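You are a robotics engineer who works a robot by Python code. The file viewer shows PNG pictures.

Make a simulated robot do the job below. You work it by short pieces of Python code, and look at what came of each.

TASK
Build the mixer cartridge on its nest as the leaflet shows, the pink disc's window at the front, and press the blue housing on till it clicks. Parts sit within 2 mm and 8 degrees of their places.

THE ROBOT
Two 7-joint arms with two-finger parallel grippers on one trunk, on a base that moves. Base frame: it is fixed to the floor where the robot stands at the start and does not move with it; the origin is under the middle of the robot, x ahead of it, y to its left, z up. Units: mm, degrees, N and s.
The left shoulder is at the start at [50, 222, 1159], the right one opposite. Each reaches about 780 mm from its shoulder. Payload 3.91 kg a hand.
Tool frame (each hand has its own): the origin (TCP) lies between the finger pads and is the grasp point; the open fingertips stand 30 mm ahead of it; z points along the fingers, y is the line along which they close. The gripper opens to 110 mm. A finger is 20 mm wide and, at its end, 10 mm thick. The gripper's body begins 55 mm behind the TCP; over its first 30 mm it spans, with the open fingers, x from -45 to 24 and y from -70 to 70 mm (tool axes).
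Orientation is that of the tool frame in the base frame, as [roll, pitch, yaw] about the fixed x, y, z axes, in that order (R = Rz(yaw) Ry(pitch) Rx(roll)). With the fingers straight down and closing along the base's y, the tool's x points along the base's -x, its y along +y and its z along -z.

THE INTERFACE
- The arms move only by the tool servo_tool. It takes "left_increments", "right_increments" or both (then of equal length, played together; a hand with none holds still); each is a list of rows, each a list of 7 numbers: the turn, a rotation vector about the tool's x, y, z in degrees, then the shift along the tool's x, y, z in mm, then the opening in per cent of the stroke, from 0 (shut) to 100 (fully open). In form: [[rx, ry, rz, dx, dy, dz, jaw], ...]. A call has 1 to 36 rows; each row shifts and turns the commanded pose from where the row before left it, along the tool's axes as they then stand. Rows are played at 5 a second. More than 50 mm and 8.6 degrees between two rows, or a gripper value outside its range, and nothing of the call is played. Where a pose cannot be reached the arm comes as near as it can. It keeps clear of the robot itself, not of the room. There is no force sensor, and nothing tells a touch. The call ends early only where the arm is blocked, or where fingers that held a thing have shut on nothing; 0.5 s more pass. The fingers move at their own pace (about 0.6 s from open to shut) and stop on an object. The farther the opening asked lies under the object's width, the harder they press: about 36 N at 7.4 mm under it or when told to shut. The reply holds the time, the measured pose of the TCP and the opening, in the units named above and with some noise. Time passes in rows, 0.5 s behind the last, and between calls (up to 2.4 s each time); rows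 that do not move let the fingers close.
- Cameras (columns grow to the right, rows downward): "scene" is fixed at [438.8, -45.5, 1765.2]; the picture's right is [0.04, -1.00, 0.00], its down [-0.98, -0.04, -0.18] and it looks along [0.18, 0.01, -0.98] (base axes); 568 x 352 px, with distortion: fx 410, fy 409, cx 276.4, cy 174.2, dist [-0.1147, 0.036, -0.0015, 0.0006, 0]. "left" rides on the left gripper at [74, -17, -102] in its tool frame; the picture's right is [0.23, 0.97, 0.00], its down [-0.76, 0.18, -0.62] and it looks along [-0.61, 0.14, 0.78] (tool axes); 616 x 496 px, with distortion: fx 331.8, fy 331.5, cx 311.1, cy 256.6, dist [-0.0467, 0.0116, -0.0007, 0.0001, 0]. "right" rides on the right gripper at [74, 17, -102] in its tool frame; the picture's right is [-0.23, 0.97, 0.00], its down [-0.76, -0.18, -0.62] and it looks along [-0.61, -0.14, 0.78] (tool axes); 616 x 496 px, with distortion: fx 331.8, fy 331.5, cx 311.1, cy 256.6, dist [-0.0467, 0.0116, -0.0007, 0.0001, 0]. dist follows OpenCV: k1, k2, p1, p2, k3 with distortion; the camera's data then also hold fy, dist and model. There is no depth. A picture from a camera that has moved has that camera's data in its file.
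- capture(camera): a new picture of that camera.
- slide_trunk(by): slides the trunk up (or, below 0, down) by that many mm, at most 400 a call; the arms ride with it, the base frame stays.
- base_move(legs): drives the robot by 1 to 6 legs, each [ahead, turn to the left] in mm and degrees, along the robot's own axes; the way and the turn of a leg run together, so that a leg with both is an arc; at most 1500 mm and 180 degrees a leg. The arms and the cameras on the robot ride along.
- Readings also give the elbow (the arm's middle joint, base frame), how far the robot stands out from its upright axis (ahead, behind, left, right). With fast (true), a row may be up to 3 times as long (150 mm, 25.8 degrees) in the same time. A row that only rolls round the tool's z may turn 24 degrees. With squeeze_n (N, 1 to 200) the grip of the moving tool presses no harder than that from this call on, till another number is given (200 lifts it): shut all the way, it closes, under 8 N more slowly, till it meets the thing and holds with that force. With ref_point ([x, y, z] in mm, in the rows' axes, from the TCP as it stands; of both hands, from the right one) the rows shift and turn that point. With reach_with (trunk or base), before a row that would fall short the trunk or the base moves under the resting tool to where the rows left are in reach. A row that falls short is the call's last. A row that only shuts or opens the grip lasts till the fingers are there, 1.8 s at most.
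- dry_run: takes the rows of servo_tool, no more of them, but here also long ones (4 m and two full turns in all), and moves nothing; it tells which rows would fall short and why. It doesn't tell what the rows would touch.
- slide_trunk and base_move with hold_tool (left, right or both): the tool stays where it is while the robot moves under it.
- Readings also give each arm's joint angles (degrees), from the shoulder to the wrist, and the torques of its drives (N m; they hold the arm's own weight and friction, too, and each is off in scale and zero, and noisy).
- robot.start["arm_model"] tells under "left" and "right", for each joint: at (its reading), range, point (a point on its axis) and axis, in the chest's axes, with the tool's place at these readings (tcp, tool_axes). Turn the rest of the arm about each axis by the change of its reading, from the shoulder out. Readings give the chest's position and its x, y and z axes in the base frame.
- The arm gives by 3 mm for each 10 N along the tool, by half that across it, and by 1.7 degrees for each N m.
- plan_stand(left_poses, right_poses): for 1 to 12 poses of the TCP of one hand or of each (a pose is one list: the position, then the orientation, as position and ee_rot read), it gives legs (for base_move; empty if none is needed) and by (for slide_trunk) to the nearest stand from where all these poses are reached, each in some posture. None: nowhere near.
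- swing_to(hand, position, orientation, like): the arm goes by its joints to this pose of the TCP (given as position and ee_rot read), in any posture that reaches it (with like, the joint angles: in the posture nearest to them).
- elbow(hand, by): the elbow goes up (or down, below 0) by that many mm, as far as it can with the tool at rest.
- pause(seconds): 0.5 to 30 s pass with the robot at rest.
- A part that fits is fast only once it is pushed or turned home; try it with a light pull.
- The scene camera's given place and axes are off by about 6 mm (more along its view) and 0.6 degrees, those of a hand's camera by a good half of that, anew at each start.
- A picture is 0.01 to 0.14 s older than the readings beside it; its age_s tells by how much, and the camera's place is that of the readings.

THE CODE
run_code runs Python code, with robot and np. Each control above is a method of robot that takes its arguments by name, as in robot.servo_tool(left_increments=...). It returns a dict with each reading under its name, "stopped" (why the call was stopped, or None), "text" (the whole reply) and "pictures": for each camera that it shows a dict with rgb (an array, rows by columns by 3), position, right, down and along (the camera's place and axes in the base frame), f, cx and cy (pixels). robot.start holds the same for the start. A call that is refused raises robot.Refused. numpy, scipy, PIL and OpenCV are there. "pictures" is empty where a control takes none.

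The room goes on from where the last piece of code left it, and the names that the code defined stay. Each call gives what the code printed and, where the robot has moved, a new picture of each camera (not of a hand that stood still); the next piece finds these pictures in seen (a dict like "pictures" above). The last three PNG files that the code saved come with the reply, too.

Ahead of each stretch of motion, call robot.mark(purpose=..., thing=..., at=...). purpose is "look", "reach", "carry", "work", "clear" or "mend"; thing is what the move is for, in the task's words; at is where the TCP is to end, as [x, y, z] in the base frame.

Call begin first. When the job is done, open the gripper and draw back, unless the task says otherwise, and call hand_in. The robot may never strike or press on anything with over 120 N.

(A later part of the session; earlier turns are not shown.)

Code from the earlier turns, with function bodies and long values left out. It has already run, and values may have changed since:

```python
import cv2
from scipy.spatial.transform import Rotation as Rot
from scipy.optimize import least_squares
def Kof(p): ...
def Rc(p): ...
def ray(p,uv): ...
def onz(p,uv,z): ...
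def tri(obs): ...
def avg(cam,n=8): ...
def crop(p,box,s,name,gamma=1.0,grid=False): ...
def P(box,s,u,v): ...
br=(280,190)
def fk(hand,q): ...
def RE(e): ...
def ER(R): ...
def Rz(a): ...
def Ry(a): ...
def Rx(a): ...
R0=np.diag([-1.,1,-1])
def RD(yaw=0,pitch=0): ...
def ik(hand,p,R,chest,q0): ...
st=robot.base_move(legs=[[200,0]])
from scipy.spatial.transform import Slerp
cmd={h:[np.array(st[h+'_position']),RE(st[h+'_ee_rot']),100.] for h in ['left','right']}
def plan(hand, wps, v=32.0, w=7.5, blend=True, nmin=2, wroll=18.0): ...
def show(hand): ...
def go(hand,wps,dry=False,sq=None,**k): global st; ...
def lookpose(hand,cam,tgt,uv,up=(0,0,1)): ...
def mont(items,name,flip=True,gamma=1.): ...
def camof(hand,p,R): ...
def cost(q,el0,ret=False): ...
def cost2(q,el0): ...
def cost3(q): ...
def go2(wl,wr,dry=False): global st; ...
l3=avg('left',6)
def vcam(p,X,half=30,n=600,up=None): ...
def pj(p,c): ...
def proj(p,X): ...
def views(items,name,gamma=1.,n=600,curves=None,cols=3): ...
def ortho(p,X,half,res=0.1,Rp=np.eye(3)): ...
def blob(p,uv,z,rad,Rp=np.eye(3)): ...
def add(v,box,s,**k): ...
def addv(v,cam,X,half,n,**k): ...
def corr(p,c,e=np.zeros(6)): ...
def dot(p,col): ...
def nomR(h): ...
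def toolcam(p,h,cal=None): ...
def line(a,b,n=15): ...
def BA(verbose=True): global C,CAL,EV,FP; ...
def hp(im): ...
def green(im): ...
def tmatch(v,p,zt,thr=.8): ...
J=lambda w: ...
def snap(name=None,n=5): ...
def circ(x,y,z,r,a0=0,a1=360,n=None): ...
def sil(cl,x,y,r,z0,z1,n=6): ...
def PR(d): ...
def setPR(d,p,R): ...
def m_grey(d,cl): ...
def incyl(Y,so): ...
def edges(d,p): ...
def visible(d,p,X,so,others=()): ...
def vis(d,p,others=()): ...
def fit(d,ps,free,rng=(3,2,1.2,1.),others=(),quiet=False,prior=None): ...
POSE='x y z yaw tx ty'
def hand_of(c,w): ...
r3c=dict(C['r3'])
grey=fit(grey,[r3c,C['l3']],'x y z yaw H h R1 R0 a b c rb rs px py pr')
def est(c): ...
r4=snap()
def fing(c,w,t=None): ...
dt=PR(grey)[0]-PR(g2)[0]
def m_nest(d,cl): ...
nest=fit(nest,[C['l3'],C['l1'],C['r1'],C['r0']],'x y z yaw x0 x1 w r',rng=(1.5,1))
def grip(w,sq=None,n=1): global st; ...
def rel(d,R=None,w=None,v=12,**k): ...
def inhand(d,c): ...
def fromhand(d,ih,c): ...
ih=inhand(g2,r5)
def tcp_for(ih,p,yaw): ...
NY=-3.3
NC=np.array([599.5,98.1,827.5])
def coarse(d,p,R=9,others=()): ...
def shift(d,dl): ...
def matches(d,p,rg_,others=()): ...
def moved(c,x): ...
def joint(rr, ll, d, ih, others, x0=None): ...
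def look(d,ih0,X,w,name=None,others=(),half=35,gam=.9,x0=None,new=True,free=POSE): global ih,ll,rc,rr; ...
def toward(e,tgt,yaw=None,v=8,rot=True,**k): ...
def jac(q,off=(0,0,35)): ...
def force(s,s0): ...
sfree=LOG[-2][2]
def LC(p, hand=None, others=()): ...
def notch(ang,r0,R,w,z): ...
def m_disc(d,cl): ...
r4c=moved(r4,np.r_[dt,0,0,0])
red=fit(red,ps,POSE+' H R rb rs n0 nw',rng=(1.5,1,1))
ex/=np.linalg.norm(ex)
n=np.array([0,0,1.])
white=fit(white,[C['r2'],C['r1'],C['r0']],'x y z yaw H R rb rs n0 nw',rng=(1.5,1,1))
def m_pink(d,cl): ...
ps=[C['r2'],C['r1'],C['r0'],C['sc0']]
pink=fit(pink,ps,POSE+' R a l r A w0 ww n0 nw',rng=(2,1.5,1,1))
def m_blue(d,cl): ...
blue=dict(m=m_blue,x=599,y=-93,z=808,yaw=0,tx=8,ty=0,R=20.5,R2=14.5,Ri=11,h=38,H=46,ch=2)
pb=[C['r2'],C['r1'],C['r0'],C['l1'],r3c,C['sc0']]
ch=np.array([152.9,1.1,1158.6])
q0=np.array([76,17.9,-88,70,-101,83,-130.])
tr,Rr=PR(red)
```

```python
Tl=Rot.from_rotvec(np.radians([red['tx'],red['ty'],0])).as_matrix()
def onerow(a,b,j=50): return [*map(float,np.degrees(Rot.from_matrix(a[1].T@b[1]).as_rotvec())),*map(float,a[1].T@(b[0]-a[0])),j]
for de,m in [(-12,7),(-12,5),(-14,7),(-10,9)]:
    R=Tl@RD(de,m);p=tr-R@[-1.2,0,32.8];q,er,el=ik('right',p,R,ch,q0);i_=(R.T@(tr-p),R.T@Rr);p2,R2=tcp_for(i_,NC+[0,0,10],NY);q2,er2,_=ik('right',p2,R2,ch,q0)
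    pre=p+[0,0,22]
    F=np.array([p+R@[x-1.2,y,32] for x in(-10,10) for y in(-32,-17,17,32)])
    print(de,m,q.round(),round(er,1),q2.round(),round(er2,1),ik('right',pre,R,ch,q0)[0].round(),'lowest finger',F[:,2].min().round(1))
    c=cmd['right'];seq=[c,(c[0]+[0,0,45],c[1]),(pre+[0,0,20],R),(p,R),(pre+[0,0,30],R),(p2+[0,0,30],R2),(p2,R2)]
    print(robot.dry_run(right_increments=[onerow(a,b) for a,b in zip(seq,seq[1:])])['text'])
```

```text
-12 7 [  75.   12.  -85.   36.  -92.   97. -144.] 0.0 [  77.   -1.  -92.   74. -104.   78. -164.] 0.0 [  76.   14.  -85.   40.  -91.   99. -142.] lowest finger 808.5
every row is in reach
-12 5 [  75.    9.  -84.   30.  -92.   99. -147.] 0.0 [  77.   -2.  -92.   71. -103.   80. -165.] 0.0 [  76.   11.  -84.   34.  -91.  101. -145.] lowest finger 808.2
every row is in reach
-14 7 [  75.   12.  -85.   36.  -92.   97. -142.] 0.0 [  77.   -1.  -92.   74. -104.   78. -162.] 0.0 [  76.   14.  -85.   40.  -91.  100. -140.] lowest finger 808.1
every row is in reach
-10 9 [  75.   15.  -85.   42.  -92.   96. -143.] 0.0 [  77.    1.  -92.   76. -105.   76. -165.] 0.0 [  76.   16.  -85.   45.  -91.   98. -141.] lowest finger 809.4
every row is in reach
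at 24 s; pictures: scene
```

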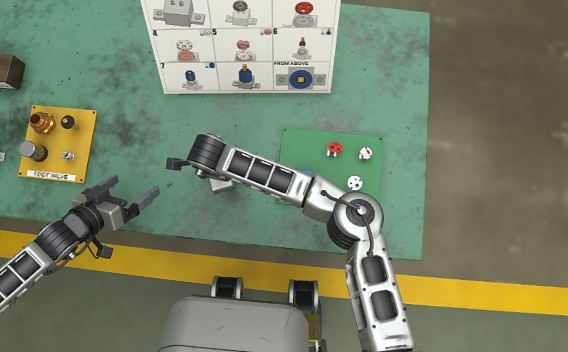

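```python
Rg=Tl@RD(-12,6);pg=tr-Rg@[-1.2,0,32.7];pre=pg-Rg@[0,0,12]
robot.mark(purpose='clear',thing='grey base',at=[599,99,890])
rel([0,0,5.3],v=6);grip(48)
c=cmd['right'];OFF=np.array([1,-.7,2.])
robot.mark(purpose='reach',thing='red seal',at=pg.round().tolist())
sl=Slerp([0,1],Rot.from_matrix([c[1],Rg]))
go('right',[(c[0]+[0,0,25],c[1],J(48),22),(c[0]+[15,-25,48],sl(.1).as_matrix(),J(48)),(pre-OFF+[3,22,48],sl(.93).as_matrix(),J(48)),(pre-OFF+[5,0,18],Rg,J(48),22),(pre-OFF,Rg,J(48),12)])
rr=snap('r7');hand_of(rr,48);ll=LC(avg('left',5))
greyN=dict(grey);greyN.update(x=599,y=98.3,z=827.8,yaw=-3.4);greyN=fit(greyN,[ll],'x y z yaw',prior=dict(x=1,y=1))
def pick_look(d,free=POSE,half=35,gam=.9):
    e=fit(coarse(d,rr),[rr],free);i_=inhand(e,rr);print('in tool',i_[0],ER(R0@i_[1]));return e,i_
e,i_=pick_look(red)
views([(rr,tr,35,[vis(e,rr)]),(ll,NC+[0,0,8],35,[vis(greyN,ll),vis(nest,ll,[greyN])])],'a.png',.9,750)
```

```text
right t 24.3 pos [596.6, 98.3, 866.4] rot [180.0, 0.3, 108.8] grip 34.5 | meas-cmd [1.14 0.4  3.14] [-0.11 -0.14 -0.25] stopped None
   q [72.9, -7.0, -86.5, 63.7, -107.8, 87.7, -38.1] tau [13.03, -2.42, 4.49, 1.8, 0.17, 0.09, 0.06] chest [153.4, 0.6, 1160.2]
right t 24.9 pos [596.0, 98.4, 863.9] rot [-179.9, 0.3, 108.8] grip 48.4 | meas-cmd [0.54 0.5  0.64] [-0.14 -0.05 -0.25] stopped None
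   q [72.8, -7.0, -86.6, 63.7, -107.8, 87.5, -38.1] tau [13.67, -3.32, 4.99, 1.62, 0.02, 0.03, 0.05] chest [153.5, 0.7, 1160.3]
right t 28.2 pos [692.8, -161.9, 853.9] rot [-175.7, -20.9, 167.5] grip 48.4 | meas-cmd [2.25 1.2  0.44] [-0.08  0.1   0.1 ] stopped None
   q [75.5, 9.2, -83.8, 30.4, -92.6, 99.5, -146.7] tau [16.35, -0.57, 2.86, 1.35, 0.12, 0.31, 0.09] chest [153.5, 0.7, 1160.4]
tcp: cam [ 693.29 -163.81  854.62] read [692.8, -161.9, 853.9] fk [ 692.48 -163.83  855.73] cmd [ 690.55 -163.1   853.46]
left cam drift [-0.26 -0.1   0.38  0.05  0.02 -0.02]
x=599.81(0.21) y=97.00(0.27) z=827.47(0.13) yaw=-3.81(0.18) | n [244] mad 0.10
x=675.33(0.03) y=-164.18(0.06) z=813.02(0.24) yaw=-74.79(0.16) tx=1.83(0.30) ty=27.04(0.24) | n [193] mad 0.09
in tool [ 1.49 -0.82 45.28] [ -5.11   3.08 -62.86]
at 28 s; pictures: scene, right, a.png
```

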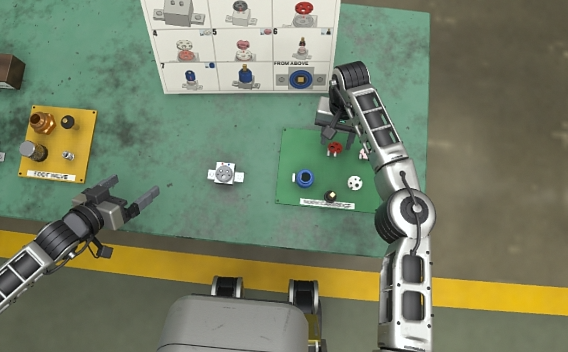

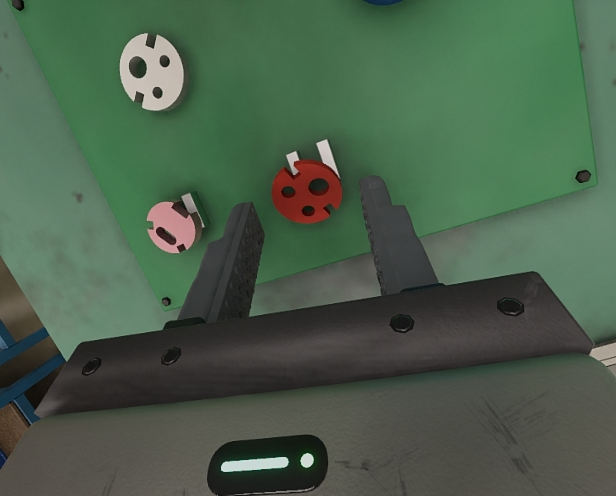

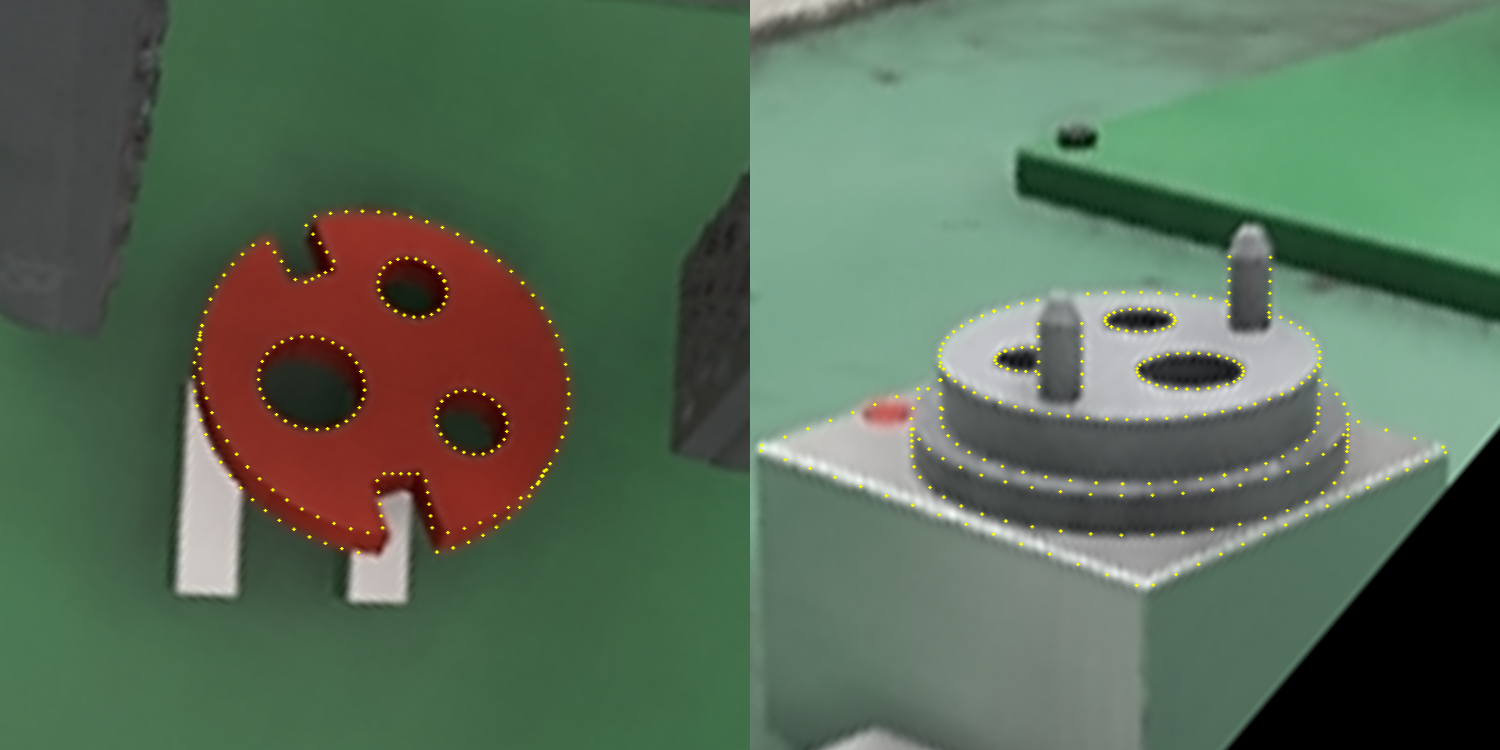

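```python
r7=rr
rel(rr['R']@(i_[0]-[-1.2,-.1,32.7]),v=6)
rr=snap();hand_of(rr,48);e,i_=pick_look(red)
views([(rr,tr,35,[vis(e,rr)])],'a.png',.8,750)
```

```text
right t 29.4 pos [685.2, -164.5, 842.8] rot [-175.7, -20.9, 167.5] grip 48.4 | meas-cmd [ 1.81 -1.28  0.05] [-0.08  0.1   0.1 ] stopped None
   q [74.1, 11.4, -83.8, 35.0, -92.6, 98.4, -144.4] tau [16.4, -1.22, 3.11, 0.86, 0.13, 0.34, 0.03] chest [153.5, 0.6, 1160.4]
tcp: cam [ 685.56 -164.98  842.88] read [685.2, -164.5, 842.8] fk [ 685.12 -163.69  845.54] cmd [ 683.39 -163.22  842.75]
x=675.44(0.04) y=-164.45(0.06) z=812.14(0.23) yaw=-74.72(0.17) tx=1.80(0.27) ty=26.90(0.22) | n [192] mad 0.10
in tool [-1.61  0.72 32.32] [ -5.03   2.9  -62.72]
at 29 s; pictures: scene, right, a.png
```

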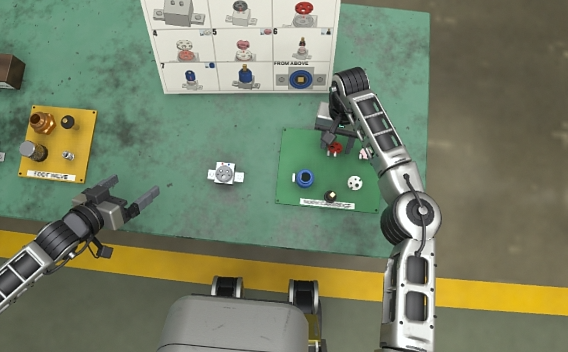

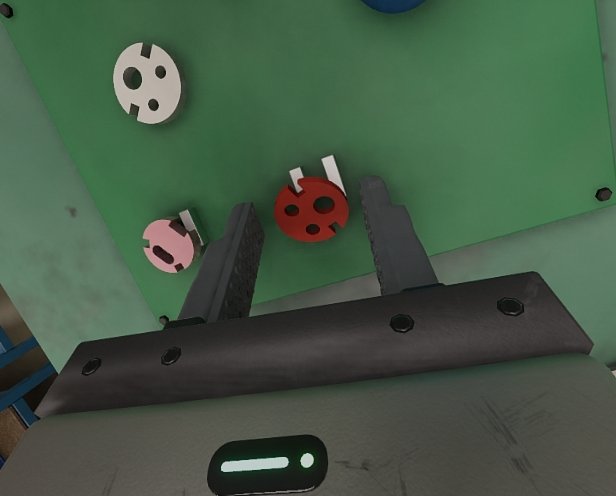

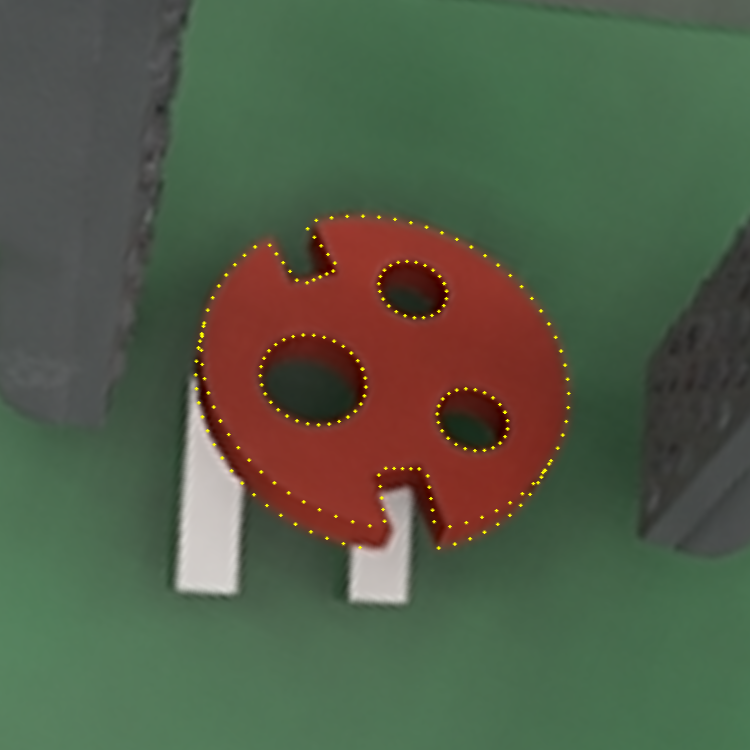

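```python
def nudge_close(dt_,sq):
    global st
    st=robot.servo_tool(right_increments=[[0,0,0,*map(float,dt_),cmd['right'][2]],[0,0,0,0,0,0,0]],squeeze_n=sq)
    cmd['right']=[cmd['right'][0]+cmd['right'][1]@np.array(dt_),cmd['right'][1],0.];show('right')
r8=rr
nudge_close([0,.7,-.45],20)
rr=snap();hand_of(rr,34.6);e,ih=pick_look(red)
views([(rr,tr,35,[vis(e,rr)])],'a.png',.8,750)
```

```text
right t 30.7 pos [685.3, -162.2, 842.6] rot [-175.7, -20.9, 167.5] grip 33.5 | meas-cmd [ 1.62  0.34 -0.52] [-0.08  0.1   0.1 ] stopped None
   q [74.1, 11.2, -83.8, 34.9, -92.6, 98.4, -144.3] tau [16.09, -0.93, 3.03, 1.0, 0.12, 0.38, 0.06] chest [153.5, 0.7, 1160.4]
tcp: cam [ 685.07 -162.14  843.55] read [685.3, -162.2, 842.6] fk [ 685.04 -162.11  845.52] cmd [ 683.68 -162.54  843.12]
x=675.99(0.05) y=-162.48(0.08) z=813.13(0.32) yaw=-74.04(0.19) tx=7.80(0.27) ty=26.70(0.26) | n [167] mad 0.10
in tool [-2.67  0.07 31.63] [ -3.04   8.57 -61.04]
at 31 s; pictures: scene, right, a.png
```

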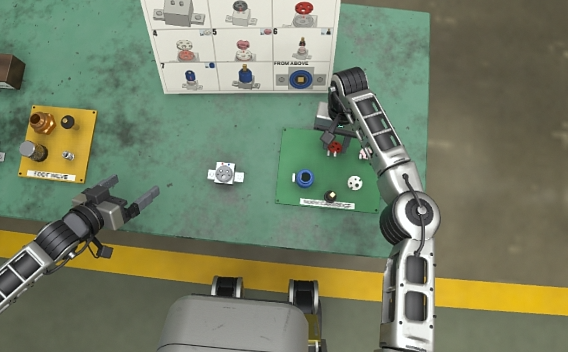

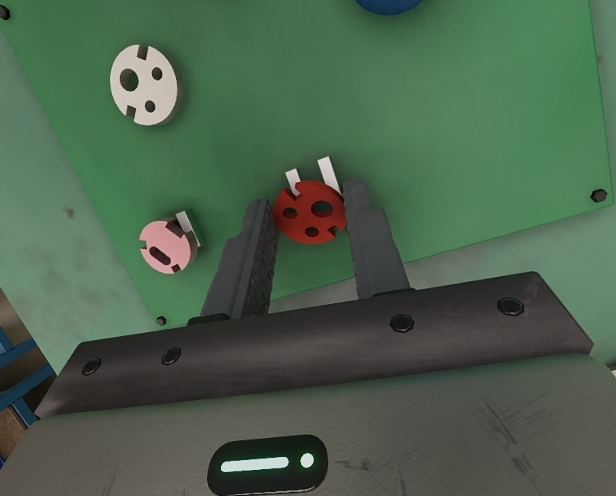

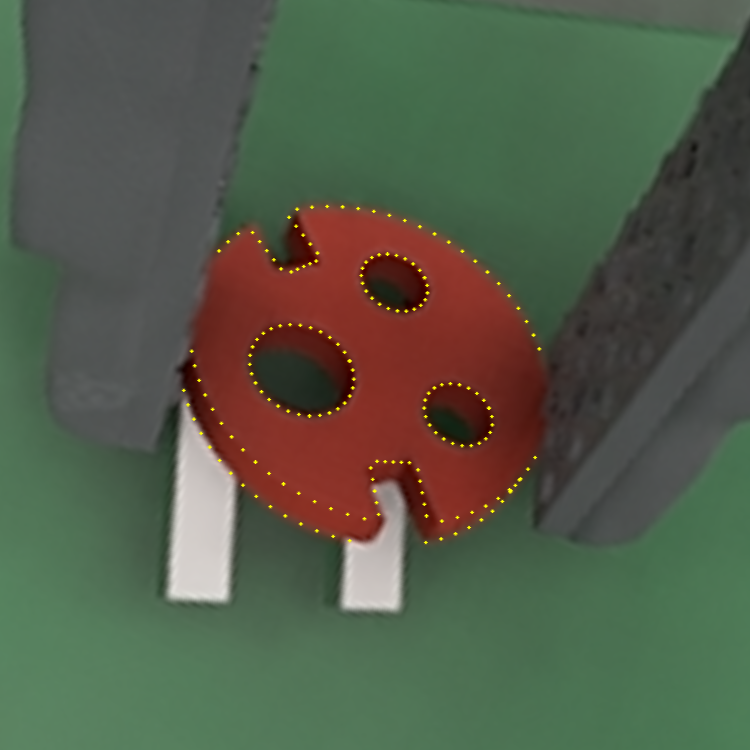

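```python
robot.mark(purpose='carry',thing='red seal',at=[599,98,870])
c=cmd['right']
go('right',[(c[0]+[1,0,8],c[1],0,8),(c[0]+[0,4,35],c[1],0,20)])
rr=snap();hand_of(rr,34.6);e=fit(fromhand(red,ih,rr),[rr],POSE);ih=inhand(e,rr);print(ih[0],ER(R0@ih[1]))
views([(rr,PR(e)[0],30,[vis(e,rr)])],'a.png',.8,750)
```

```text
right t 31.9 pos [685.3, -159.1, 881.2] rot [-175.7, -20.9, 167.5] grip 33.5 | meas-cmd [ 1.62 -0.56  3.08] [-0.08  0.1   0.1 ] stopped None
   q [77.1, 13.6, -82.9, 40.6, -91.3, 102.0, -140.8] tau [16.53, -1.07, 3.67, 0.98, 0.18, 0.4, 0.02] chest [153.5, 0.7, 1160.4]
tcp: cam [ 684.79 -161.39  881.34] read [685.3, -159.1, 881.2] fk [ 684.94 -159.67  881.75] cmd [ 683.68 -158.54  878.12]
x=675.72(0.04) y=-161.82(0.08) z=850.52(0.28) yaw=-74.16(0.24) tx=7.83(0.26) ty=26.70(0.27) | n [164] mad 0.12
[-2.85  0.02 32.01] [ -3.03   8.62 -61.24]
at 32 s; pictures: scene, right, a.png
```

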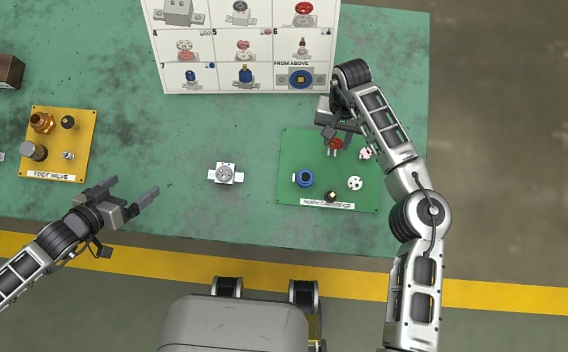

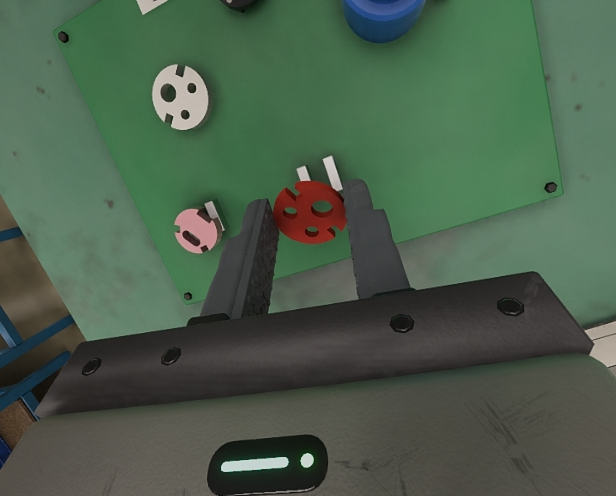

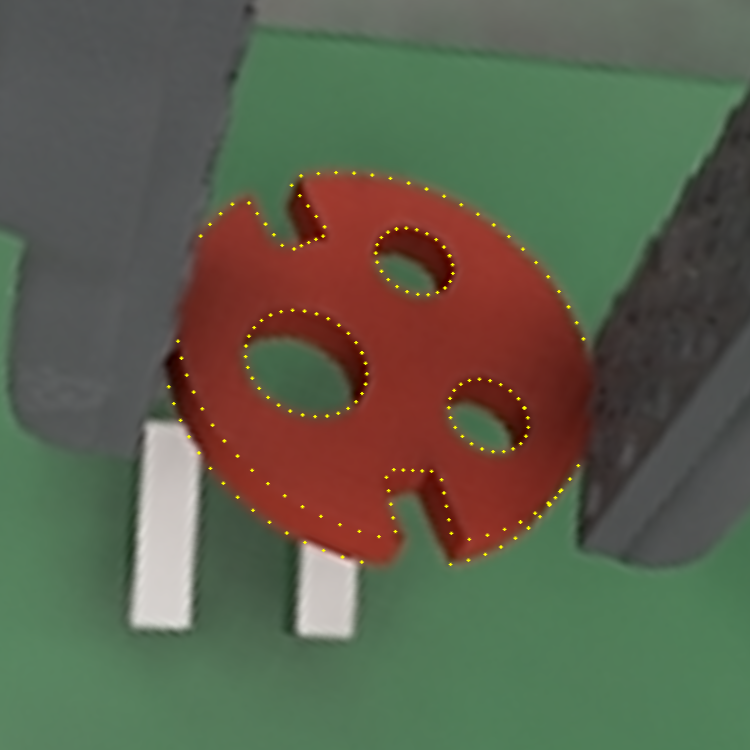

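```python
greyN['z']=827.8;greyN=fit(greyN,[ll],'x y yaw');NC=PR(greyN)[0];NY=-3.6
p,R=tcp_for(ih,NC+[0,0,9.9+16],NY);print(p,ER(R))
OFF=np.array([1.5,0,1.2]);c=cmd['right'];sl=Slerp([0,1],Rot.from_matrix([c[1],R]))
wp=[(c[0]+[-8,25,28],sl(.13).as_matrix(),0),(p-OFF+[5,-18,18],sl(.95).as_matrix(),0),(p-OFF,R,0,12)]
go('right',wp,dry=True);go('right',wp)
e=look(red,ih,NC+[0,0,18],34.6,'r9',[greyN,nest],40)
```

```text
x=599.27(0.04) y=97.68(0.04) yaw=-3.73(0.17) | n [244] mad 0.11
[592.89  93.9  884.97] [-173.88    6.8  -122.23]
13 every row is in reach
right t 35.0 pos [591.7, 94.8, 885.7] rot [-173.8, 7.0, -122.2] grip 33.5 | meas-cmd [0.31 0.9  1.93] [ 0.12 -0.18  0.02] stopped None
   q [77.2, -1.4, -90.7, 78.1, -110.9, 83.0, -156.8] tau [13.02, -2.31, 5.67, 1.29, -0.11, -0.03, 0.1] chest [153.5, 0.7, 1159.8]
tcp: cam [592.72  92.44 884.76] read [591.7, 94.8, 885.7] fk [592.34  93.64 887.01] cmd [591.39  93.9  883.77]
left cam drift [-0.25 -0.28  0.41  0.07  0.03 -0.01]
in hand [-2.7   0.08 31.76] [ -3.2    8.72 -61.21]
hand corr [ 0.36 -0.54  1.16 -0.03  0.   -0.01] sd [0.06 0.06 0.04] nR 129 nL 85 mad 0.10 true tcp [593.08  91.91 885.92] -cmd [ 1.69 -2.    2.15]
part - nest [ 0.1  -2.05 27.09] yaw 0.25 tx -0.10 ty -0.07
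at 35 s; pictures: scene, right, a.png
```

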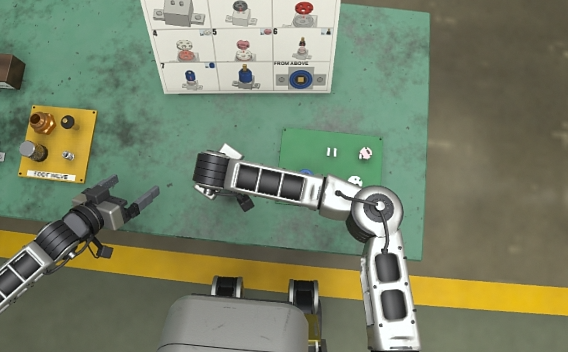

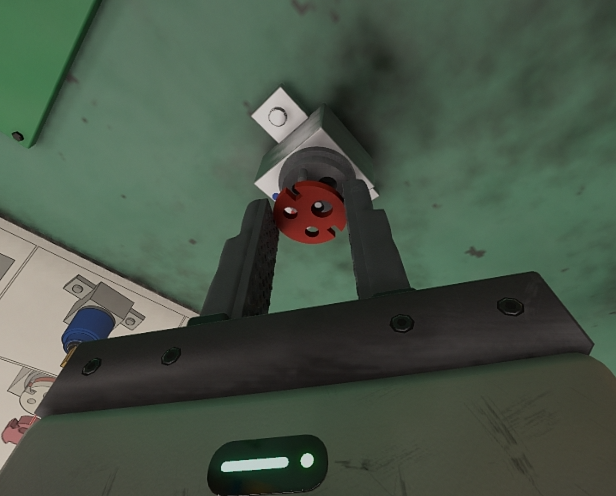

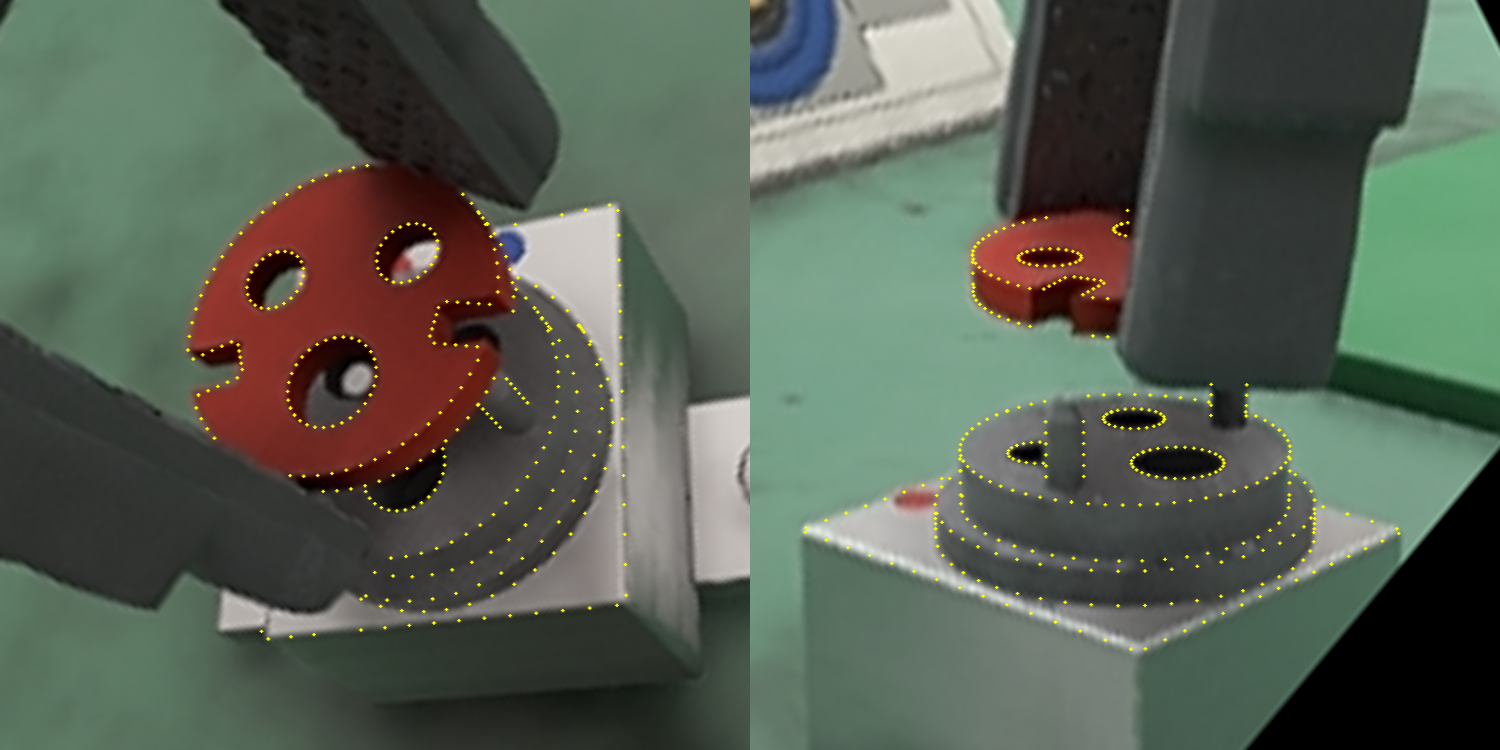

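```python
toward(e,NC+[0,0,20],rot=False)
e=look(red,ih,NC+[0,0,14],34.6,None,[greyN,nest],32)
```

```text
move [-0.1   2.05 -7.09] [0. 0. 0.]
right t 35.9 pos [591.5, 96.8, 877.1] rot [-173.8, 6.9, -122.2] grip 33.5 | meas-cmd [0.21 0.85 0.42] [ 0.04 -0.12  0.02] stopped None
   q [76.6, -2.1, -91.3, 77.0, -111.4, 82.2, -156.9] tau [13.18, -2.63, 5.5, 1.33, -0.21, -0.1, 0.11] chest [153.5, 0.7, 1159.8]
tcp: cam [591.01  95.7  877.47] read [591.5, 96.8, 877.1] fk [592.49  96.71 879.92] cmd [591.29  95.95 876.68]
left cam drift [-0.26 -0.27  0.39  0.07  0.03 -0.  ]
in hand [-2.67  0.09 31.69] [ -3.22   8.69 -60.94]
hand corr [ 2.04 -0.8   0.8   0.01  0.    0.  ] sd [0.06 0.06 0.04] nR 113 nL 87 mad 0.10 true tcp [593.04  94.9  878.26] -cmd [ 1.75 -1.05  1.59]
part - nest [ 0.04  0.88 19.5 ] yaw 0.43 tx -0.22 ty -0.11
at 36 s; pictures: scene, right, a.png
```

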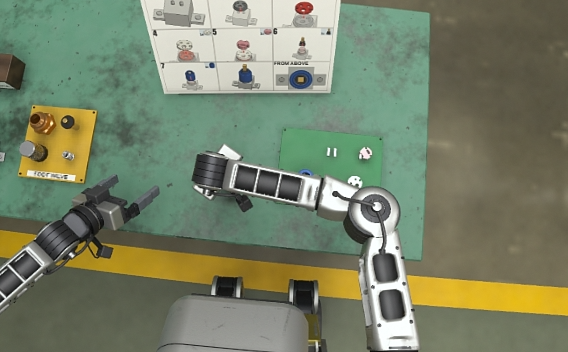

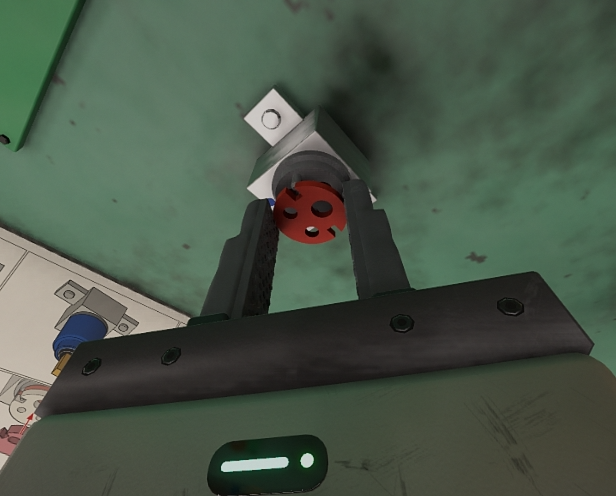

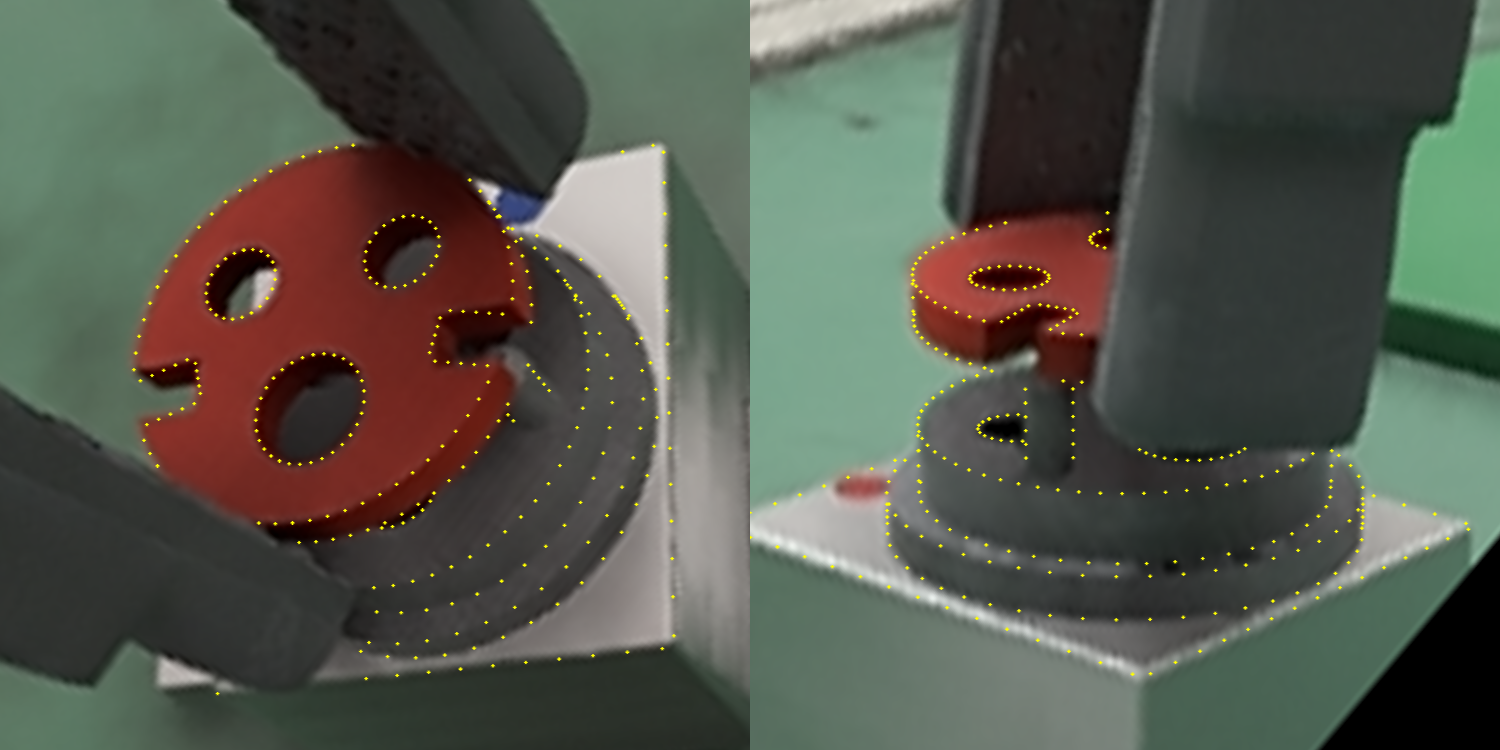

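```python
sfree=st;c=cmd['right']
go('right',[(c[0]+[0,-.65,-.5],c[1],0,1),(c[0]+[0,-.65,-7.3],c[1],0,2.5)])
e=look(red,ih,NC+[0,0,12],34.6,None,[greyN,nest],32);print('force on hand',force(st,sfree))
```

```text
right t 37.2 pos [592.4, 95.9, 871.9] rot [-173.9, 6.9, -122.0] grip 33.5 | meas-cmd [1.11 0.6  2.52] [ 0.09 -0.04  0.23] stopped None
   q [76.0, -2.0, -91.7, 76.4, -111.6, 81.5, -157.4] tau [13.03, -2.01, 5.42, 0.55, -0.47, -0.07, 0.04] chest [153.1, 0.6, 1159.8]
tcp: cam [593.97  94.59 872.36] read [592.4, 95.9, 871.9] fk [593.2   95.17 873.23] cmd [591.29  95.3  869.38]
left cam drift [-0.48 -0.25  0.51  0.06  0.   -0.01]
in hand [-2.45  0.13 31.35] [ -3.45   8.76 -61.23]
hand corr [-0.22 -0.91 -0.67  0.03 -0.07  0.13] sd [0.07 0.05 0.06] nR 96 nL 65 mad 0.19 true tcp [593.75  93.68 871.69] -cmd [ 2.46 -1.62  2.31]
part - nest [ 0.52 -0.48 13.23] yaw 0.29 tx -0.37 ty -0.00
force on hand [-1.85 -0.15  1.56]
at 37 s; pictures: scene, right, a.png
```

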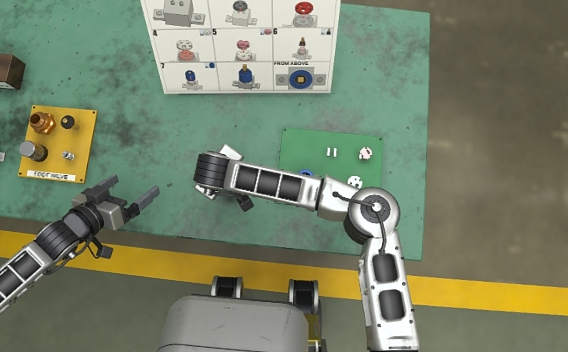

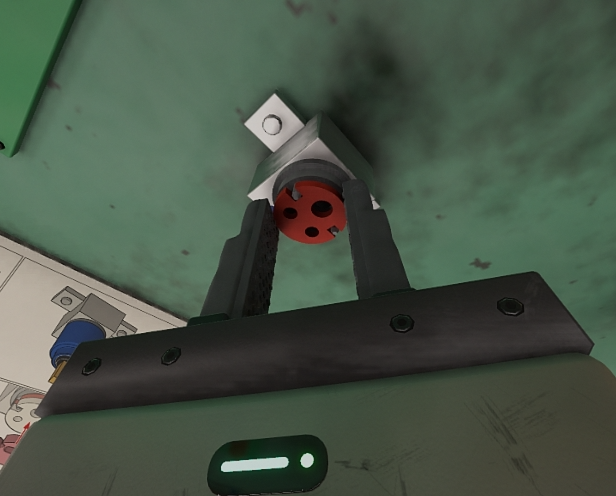

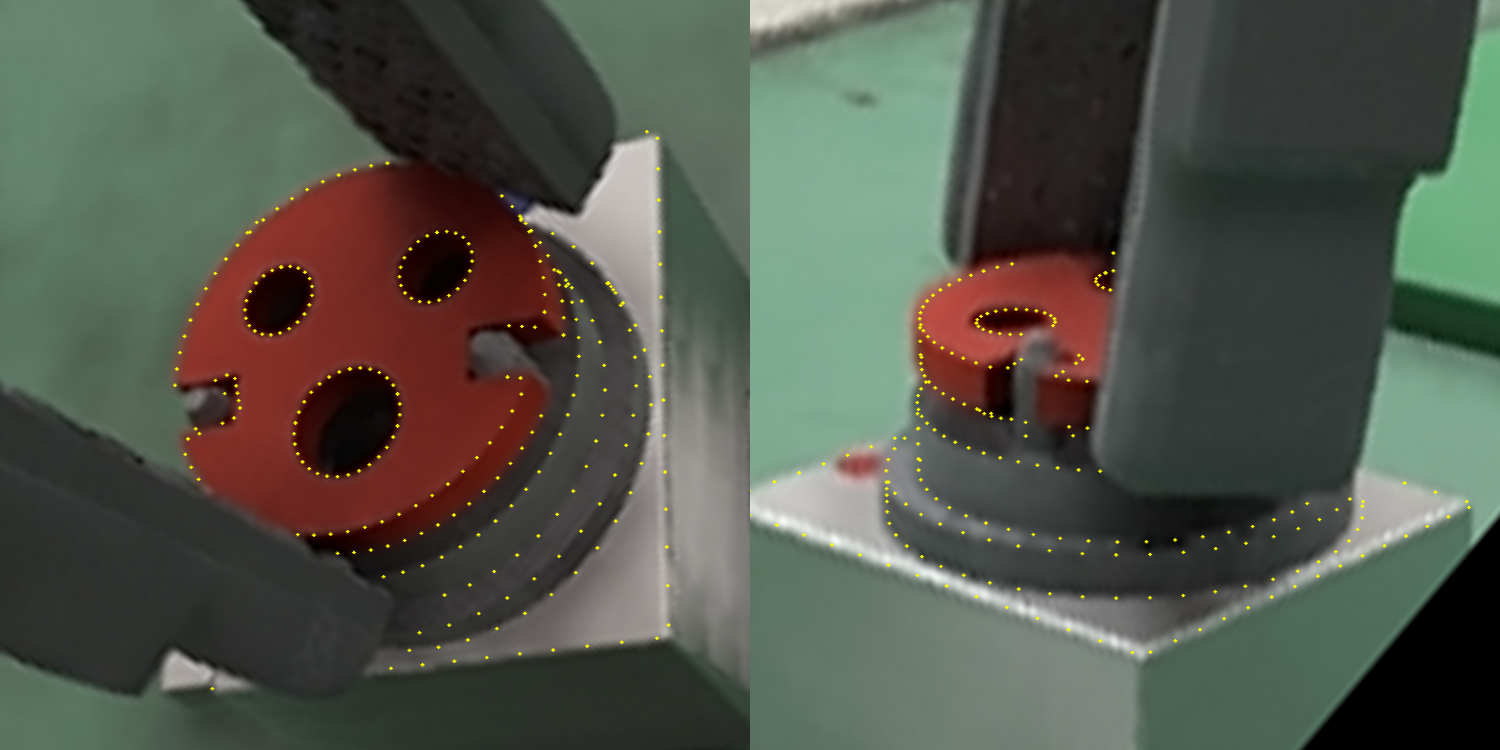

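```python
rel([0,0,-1.6],v=2)
robot.mark(purpose='clear',thing='red seal',at=[593,94,870])
grip(46)
rr=snap();hand_of(rr,46);ll=LC(avg('left',5))
redN=dict(red);redN.update(x=NC[0],y=NC[1],z=NC[2]+9.9,yaw=NY,tx=0,ty=0)
rc=joint(rr,ll,None,None,[nest,greyN,redN],x0=cmd['right'][0]+[2,-1.5,1.7]-rr['tcp'])
redN=fit(redN,[rc,ll],POSE,others=[greyN])
views([(p,NC+[0,0,12],32,[vis(redN,p,[greyN]),vis(greyN,p,[redN])]) for p in (rc,ll)],'a.png',.8,750)
```

```text
right t 38.0 pos [592.3, 95.8, 871.5] rot [-173.9, 7.2, -122.2] grip 33.5 | meas-cmd [1.01 0.5  3.72] [ 0.35 -0.2   0.03] stopped None
   q [76.0, -1.9, -91.7, 76.6, -111.7, 81.3, -157.2] tau [11.83, -2.38, 4.13, 0.85, -0.14, 0.0, 0.04] chest [153.2, 0.7, 1159.8]
right t 38.6 pos [592.5, 94.3, 868.7] rot [-173.9, 7.1, -122.2] grip 46.5 | meas-cmd [ 1.21 -1.    0.92] [ 0.26 -0.15  0.03] stopped None
   q [75.8, -1.8, -91.9, 76.6, -111.9, 81.1, -157.2] tau [12.89, -2.82, 5.39, 1.35, -0.18, -0.03, 0.08] chest [153.5, 0.7, 1159.7]
tcp: cam [594.    94.06 868.64] read [592.5, 94.3, 868.7] fk [593.62  94.73 870.95] cmd [591.29  95.3  867.78]
left cam drift [-0.21 -0.33  0.34  0.07  0.04 -0.02]
hand corr [-0.83 -1.25  1.21 -0.01 -0.08 -0.12] sd [0.07 0.07 0.11] nR 307 nL 0 mad 0.20 true tcp [593.17  92.8  869.86] -cmd [ 1.88 -2.5   2.08]
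x=599.45(0.04) y=97.73(0.04) z=837.59(0.04) yaw=-2.41(0.17) tx=0.07(0.18) ty=-0.46(0.17) | n [180, 80] mad 0.12
at 39 s; pictures: scene, right, a.png
```

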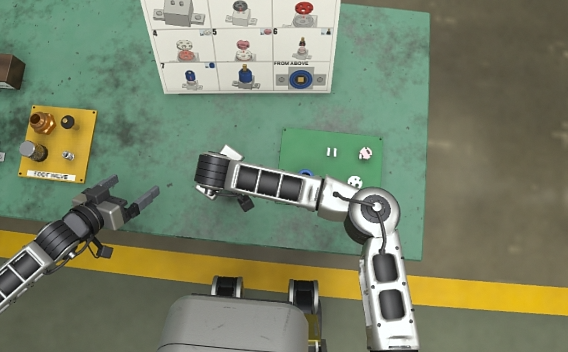

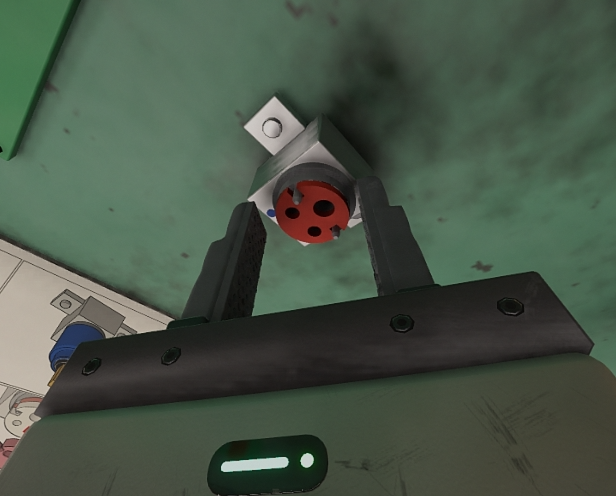

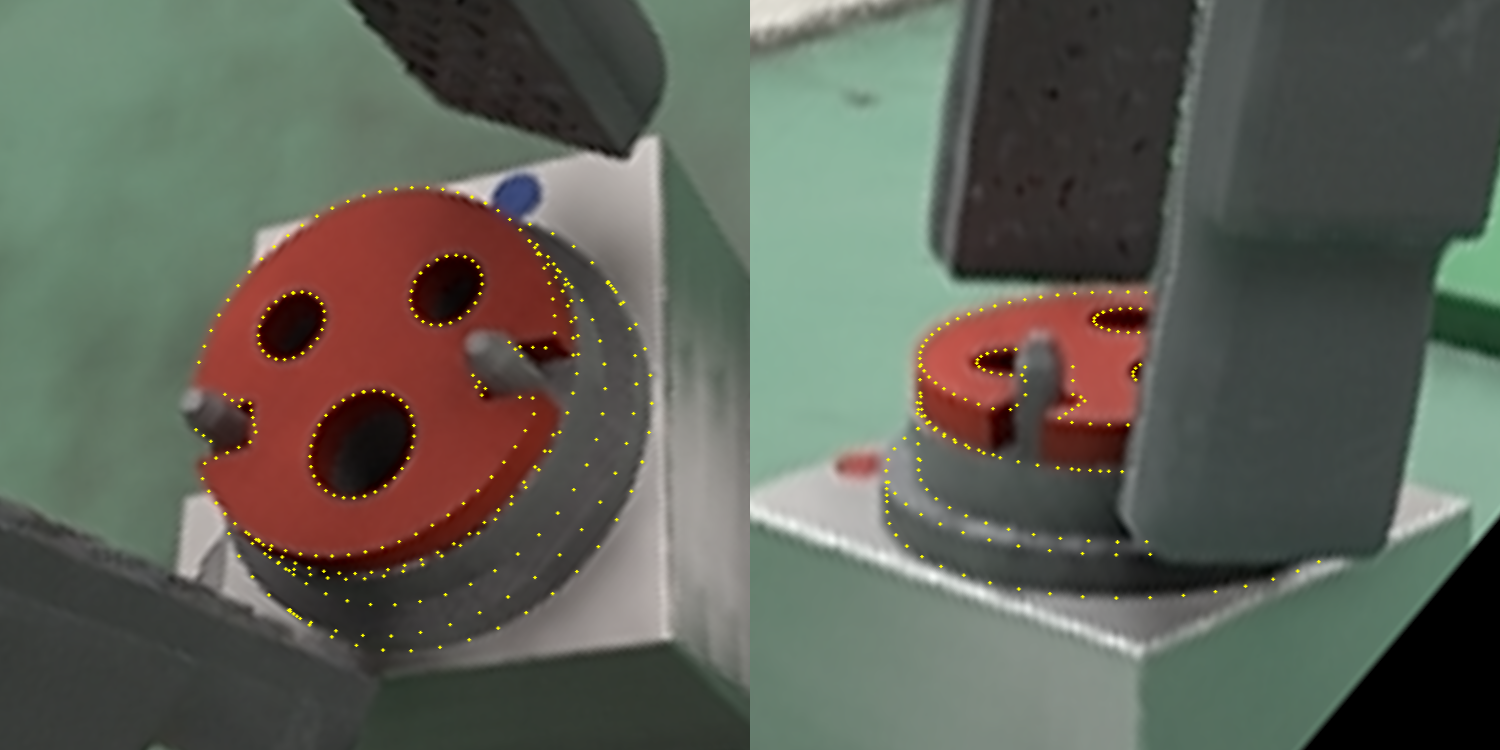

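```python
r7c=moved(r7,np.r_[PR(red)[0]-PR(fit(coarse(red,r7),[r7],'x y z',quiet=True))[0],0,0,0])
white=fit(white,[r7c,C['r2']],'x y z yaw R rb rs n0 nw',rng=(2,1,1));pink.update(tx=0,ty=0);pink=fit(pink,[r7c,C['r2'],C['r1']],'x y z yaw H R a l r A w0 ww n0 nw',rng=(2,1,1))
tw=np.array([white['x'],white['y'],805.6]);Rg=RD(-5);pg=tw-Rg@[-1.2,0,32.6];pre=pg+[0,0,13]
c=cmd['right'];OFF=np.array([.3,-.7,2.]);sl=Slerp([0,1],Rot.from_matrix([c[1],Rg]))
robot.mark(purpose='reach',thing='white disc',at=pg.round().tolist())
go('right',[(c[0]+[0,0,25],c[1],J(46),22),(c[0]+[0,-30,50],sl(.1).as_matrix(),J(46)),(pre-OFF+[0,22,62],sl(.95).as_matrix(),J(50)),(pre-OFF+[0,0,25],Rg,J(50),25),(pre-OFF,Rg,J(50),14)])
rr=snap('r10');hand_of(rr,50);e,i_=pick_look(white)
r10=moved(rr,np.r_[PR(white)[0]-PR(e)[0],0,0,0])
views([(rr,tw,35,[vis(e,rr)]),(r10,(562,-152,825),35)],'a.png',.7,750)
views([(C['r1'],(606,-152,825),35),(C['l1'],(606,-152,820),35),(C['r0'],(606,-152,825),35),(C['l0'],(606,-152,825),35)],'b.png',.6,600,cols=2)
```

```text
x=593.32(0.01) y=-213.10(0.02) z=805.37(0.04) yaw=44.17(0.11) R=17.32(0.01) rb=4.88(0.02) rs=2.67(0.02) n0=11.21(0.07) nw=4.92(0.11) | n [192, 188] mad 0.10
x=665.77(0.02) y=-237.86(0.04) z=813.48(0.14) yaw=120.70(0.13) H=7.90(0.14) R=14.07(0.02) a=5.53(0.05) l=3.45(0.07) r=2.85(0.04) A=120.01(0.22) w0=10.07(0.09) ww=9.56(0.08) n0=10.12(0.05) nw=4.57(0.07) | n [151, 119, 154] mad 0.11
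right t 42.3 pos [592.3, -211.7, 851.6] rot [179.9, 0.1, 175.0] grip 49.3 | meas-cmd [0.47 0.6  2.4 ] [ 0.09 -0.11  0.  ] stopped None
   q [67.9, 47.4, -82.9, 99.8, -106.2, 83.3, -122.6] tau [11.77, 0.96, 5.59, 1.85, -0.04, -0.09, 0.08] chest [153.5, 0.7, 1160.2]
tcp: cam [ 594.57 -213.    852.35] read [592.3, -211.7, 851.6] fk [ 594.06 -212.19  852.67] cmd [ 591.83 -212.3   849.2 ]
x=593.14(0.10) y=-213.23(0.05) z=806.23(0.17) yaw=44.03(0.17) tx=-0.21(0.28) ty=-0.25(0.24) | n [189] mad 0.10
in tool [ 1.46 -0.45 46.12] [-0.36  0.11 49.06]
at 42 s; pictures: scene, right, a.png, b.png
```

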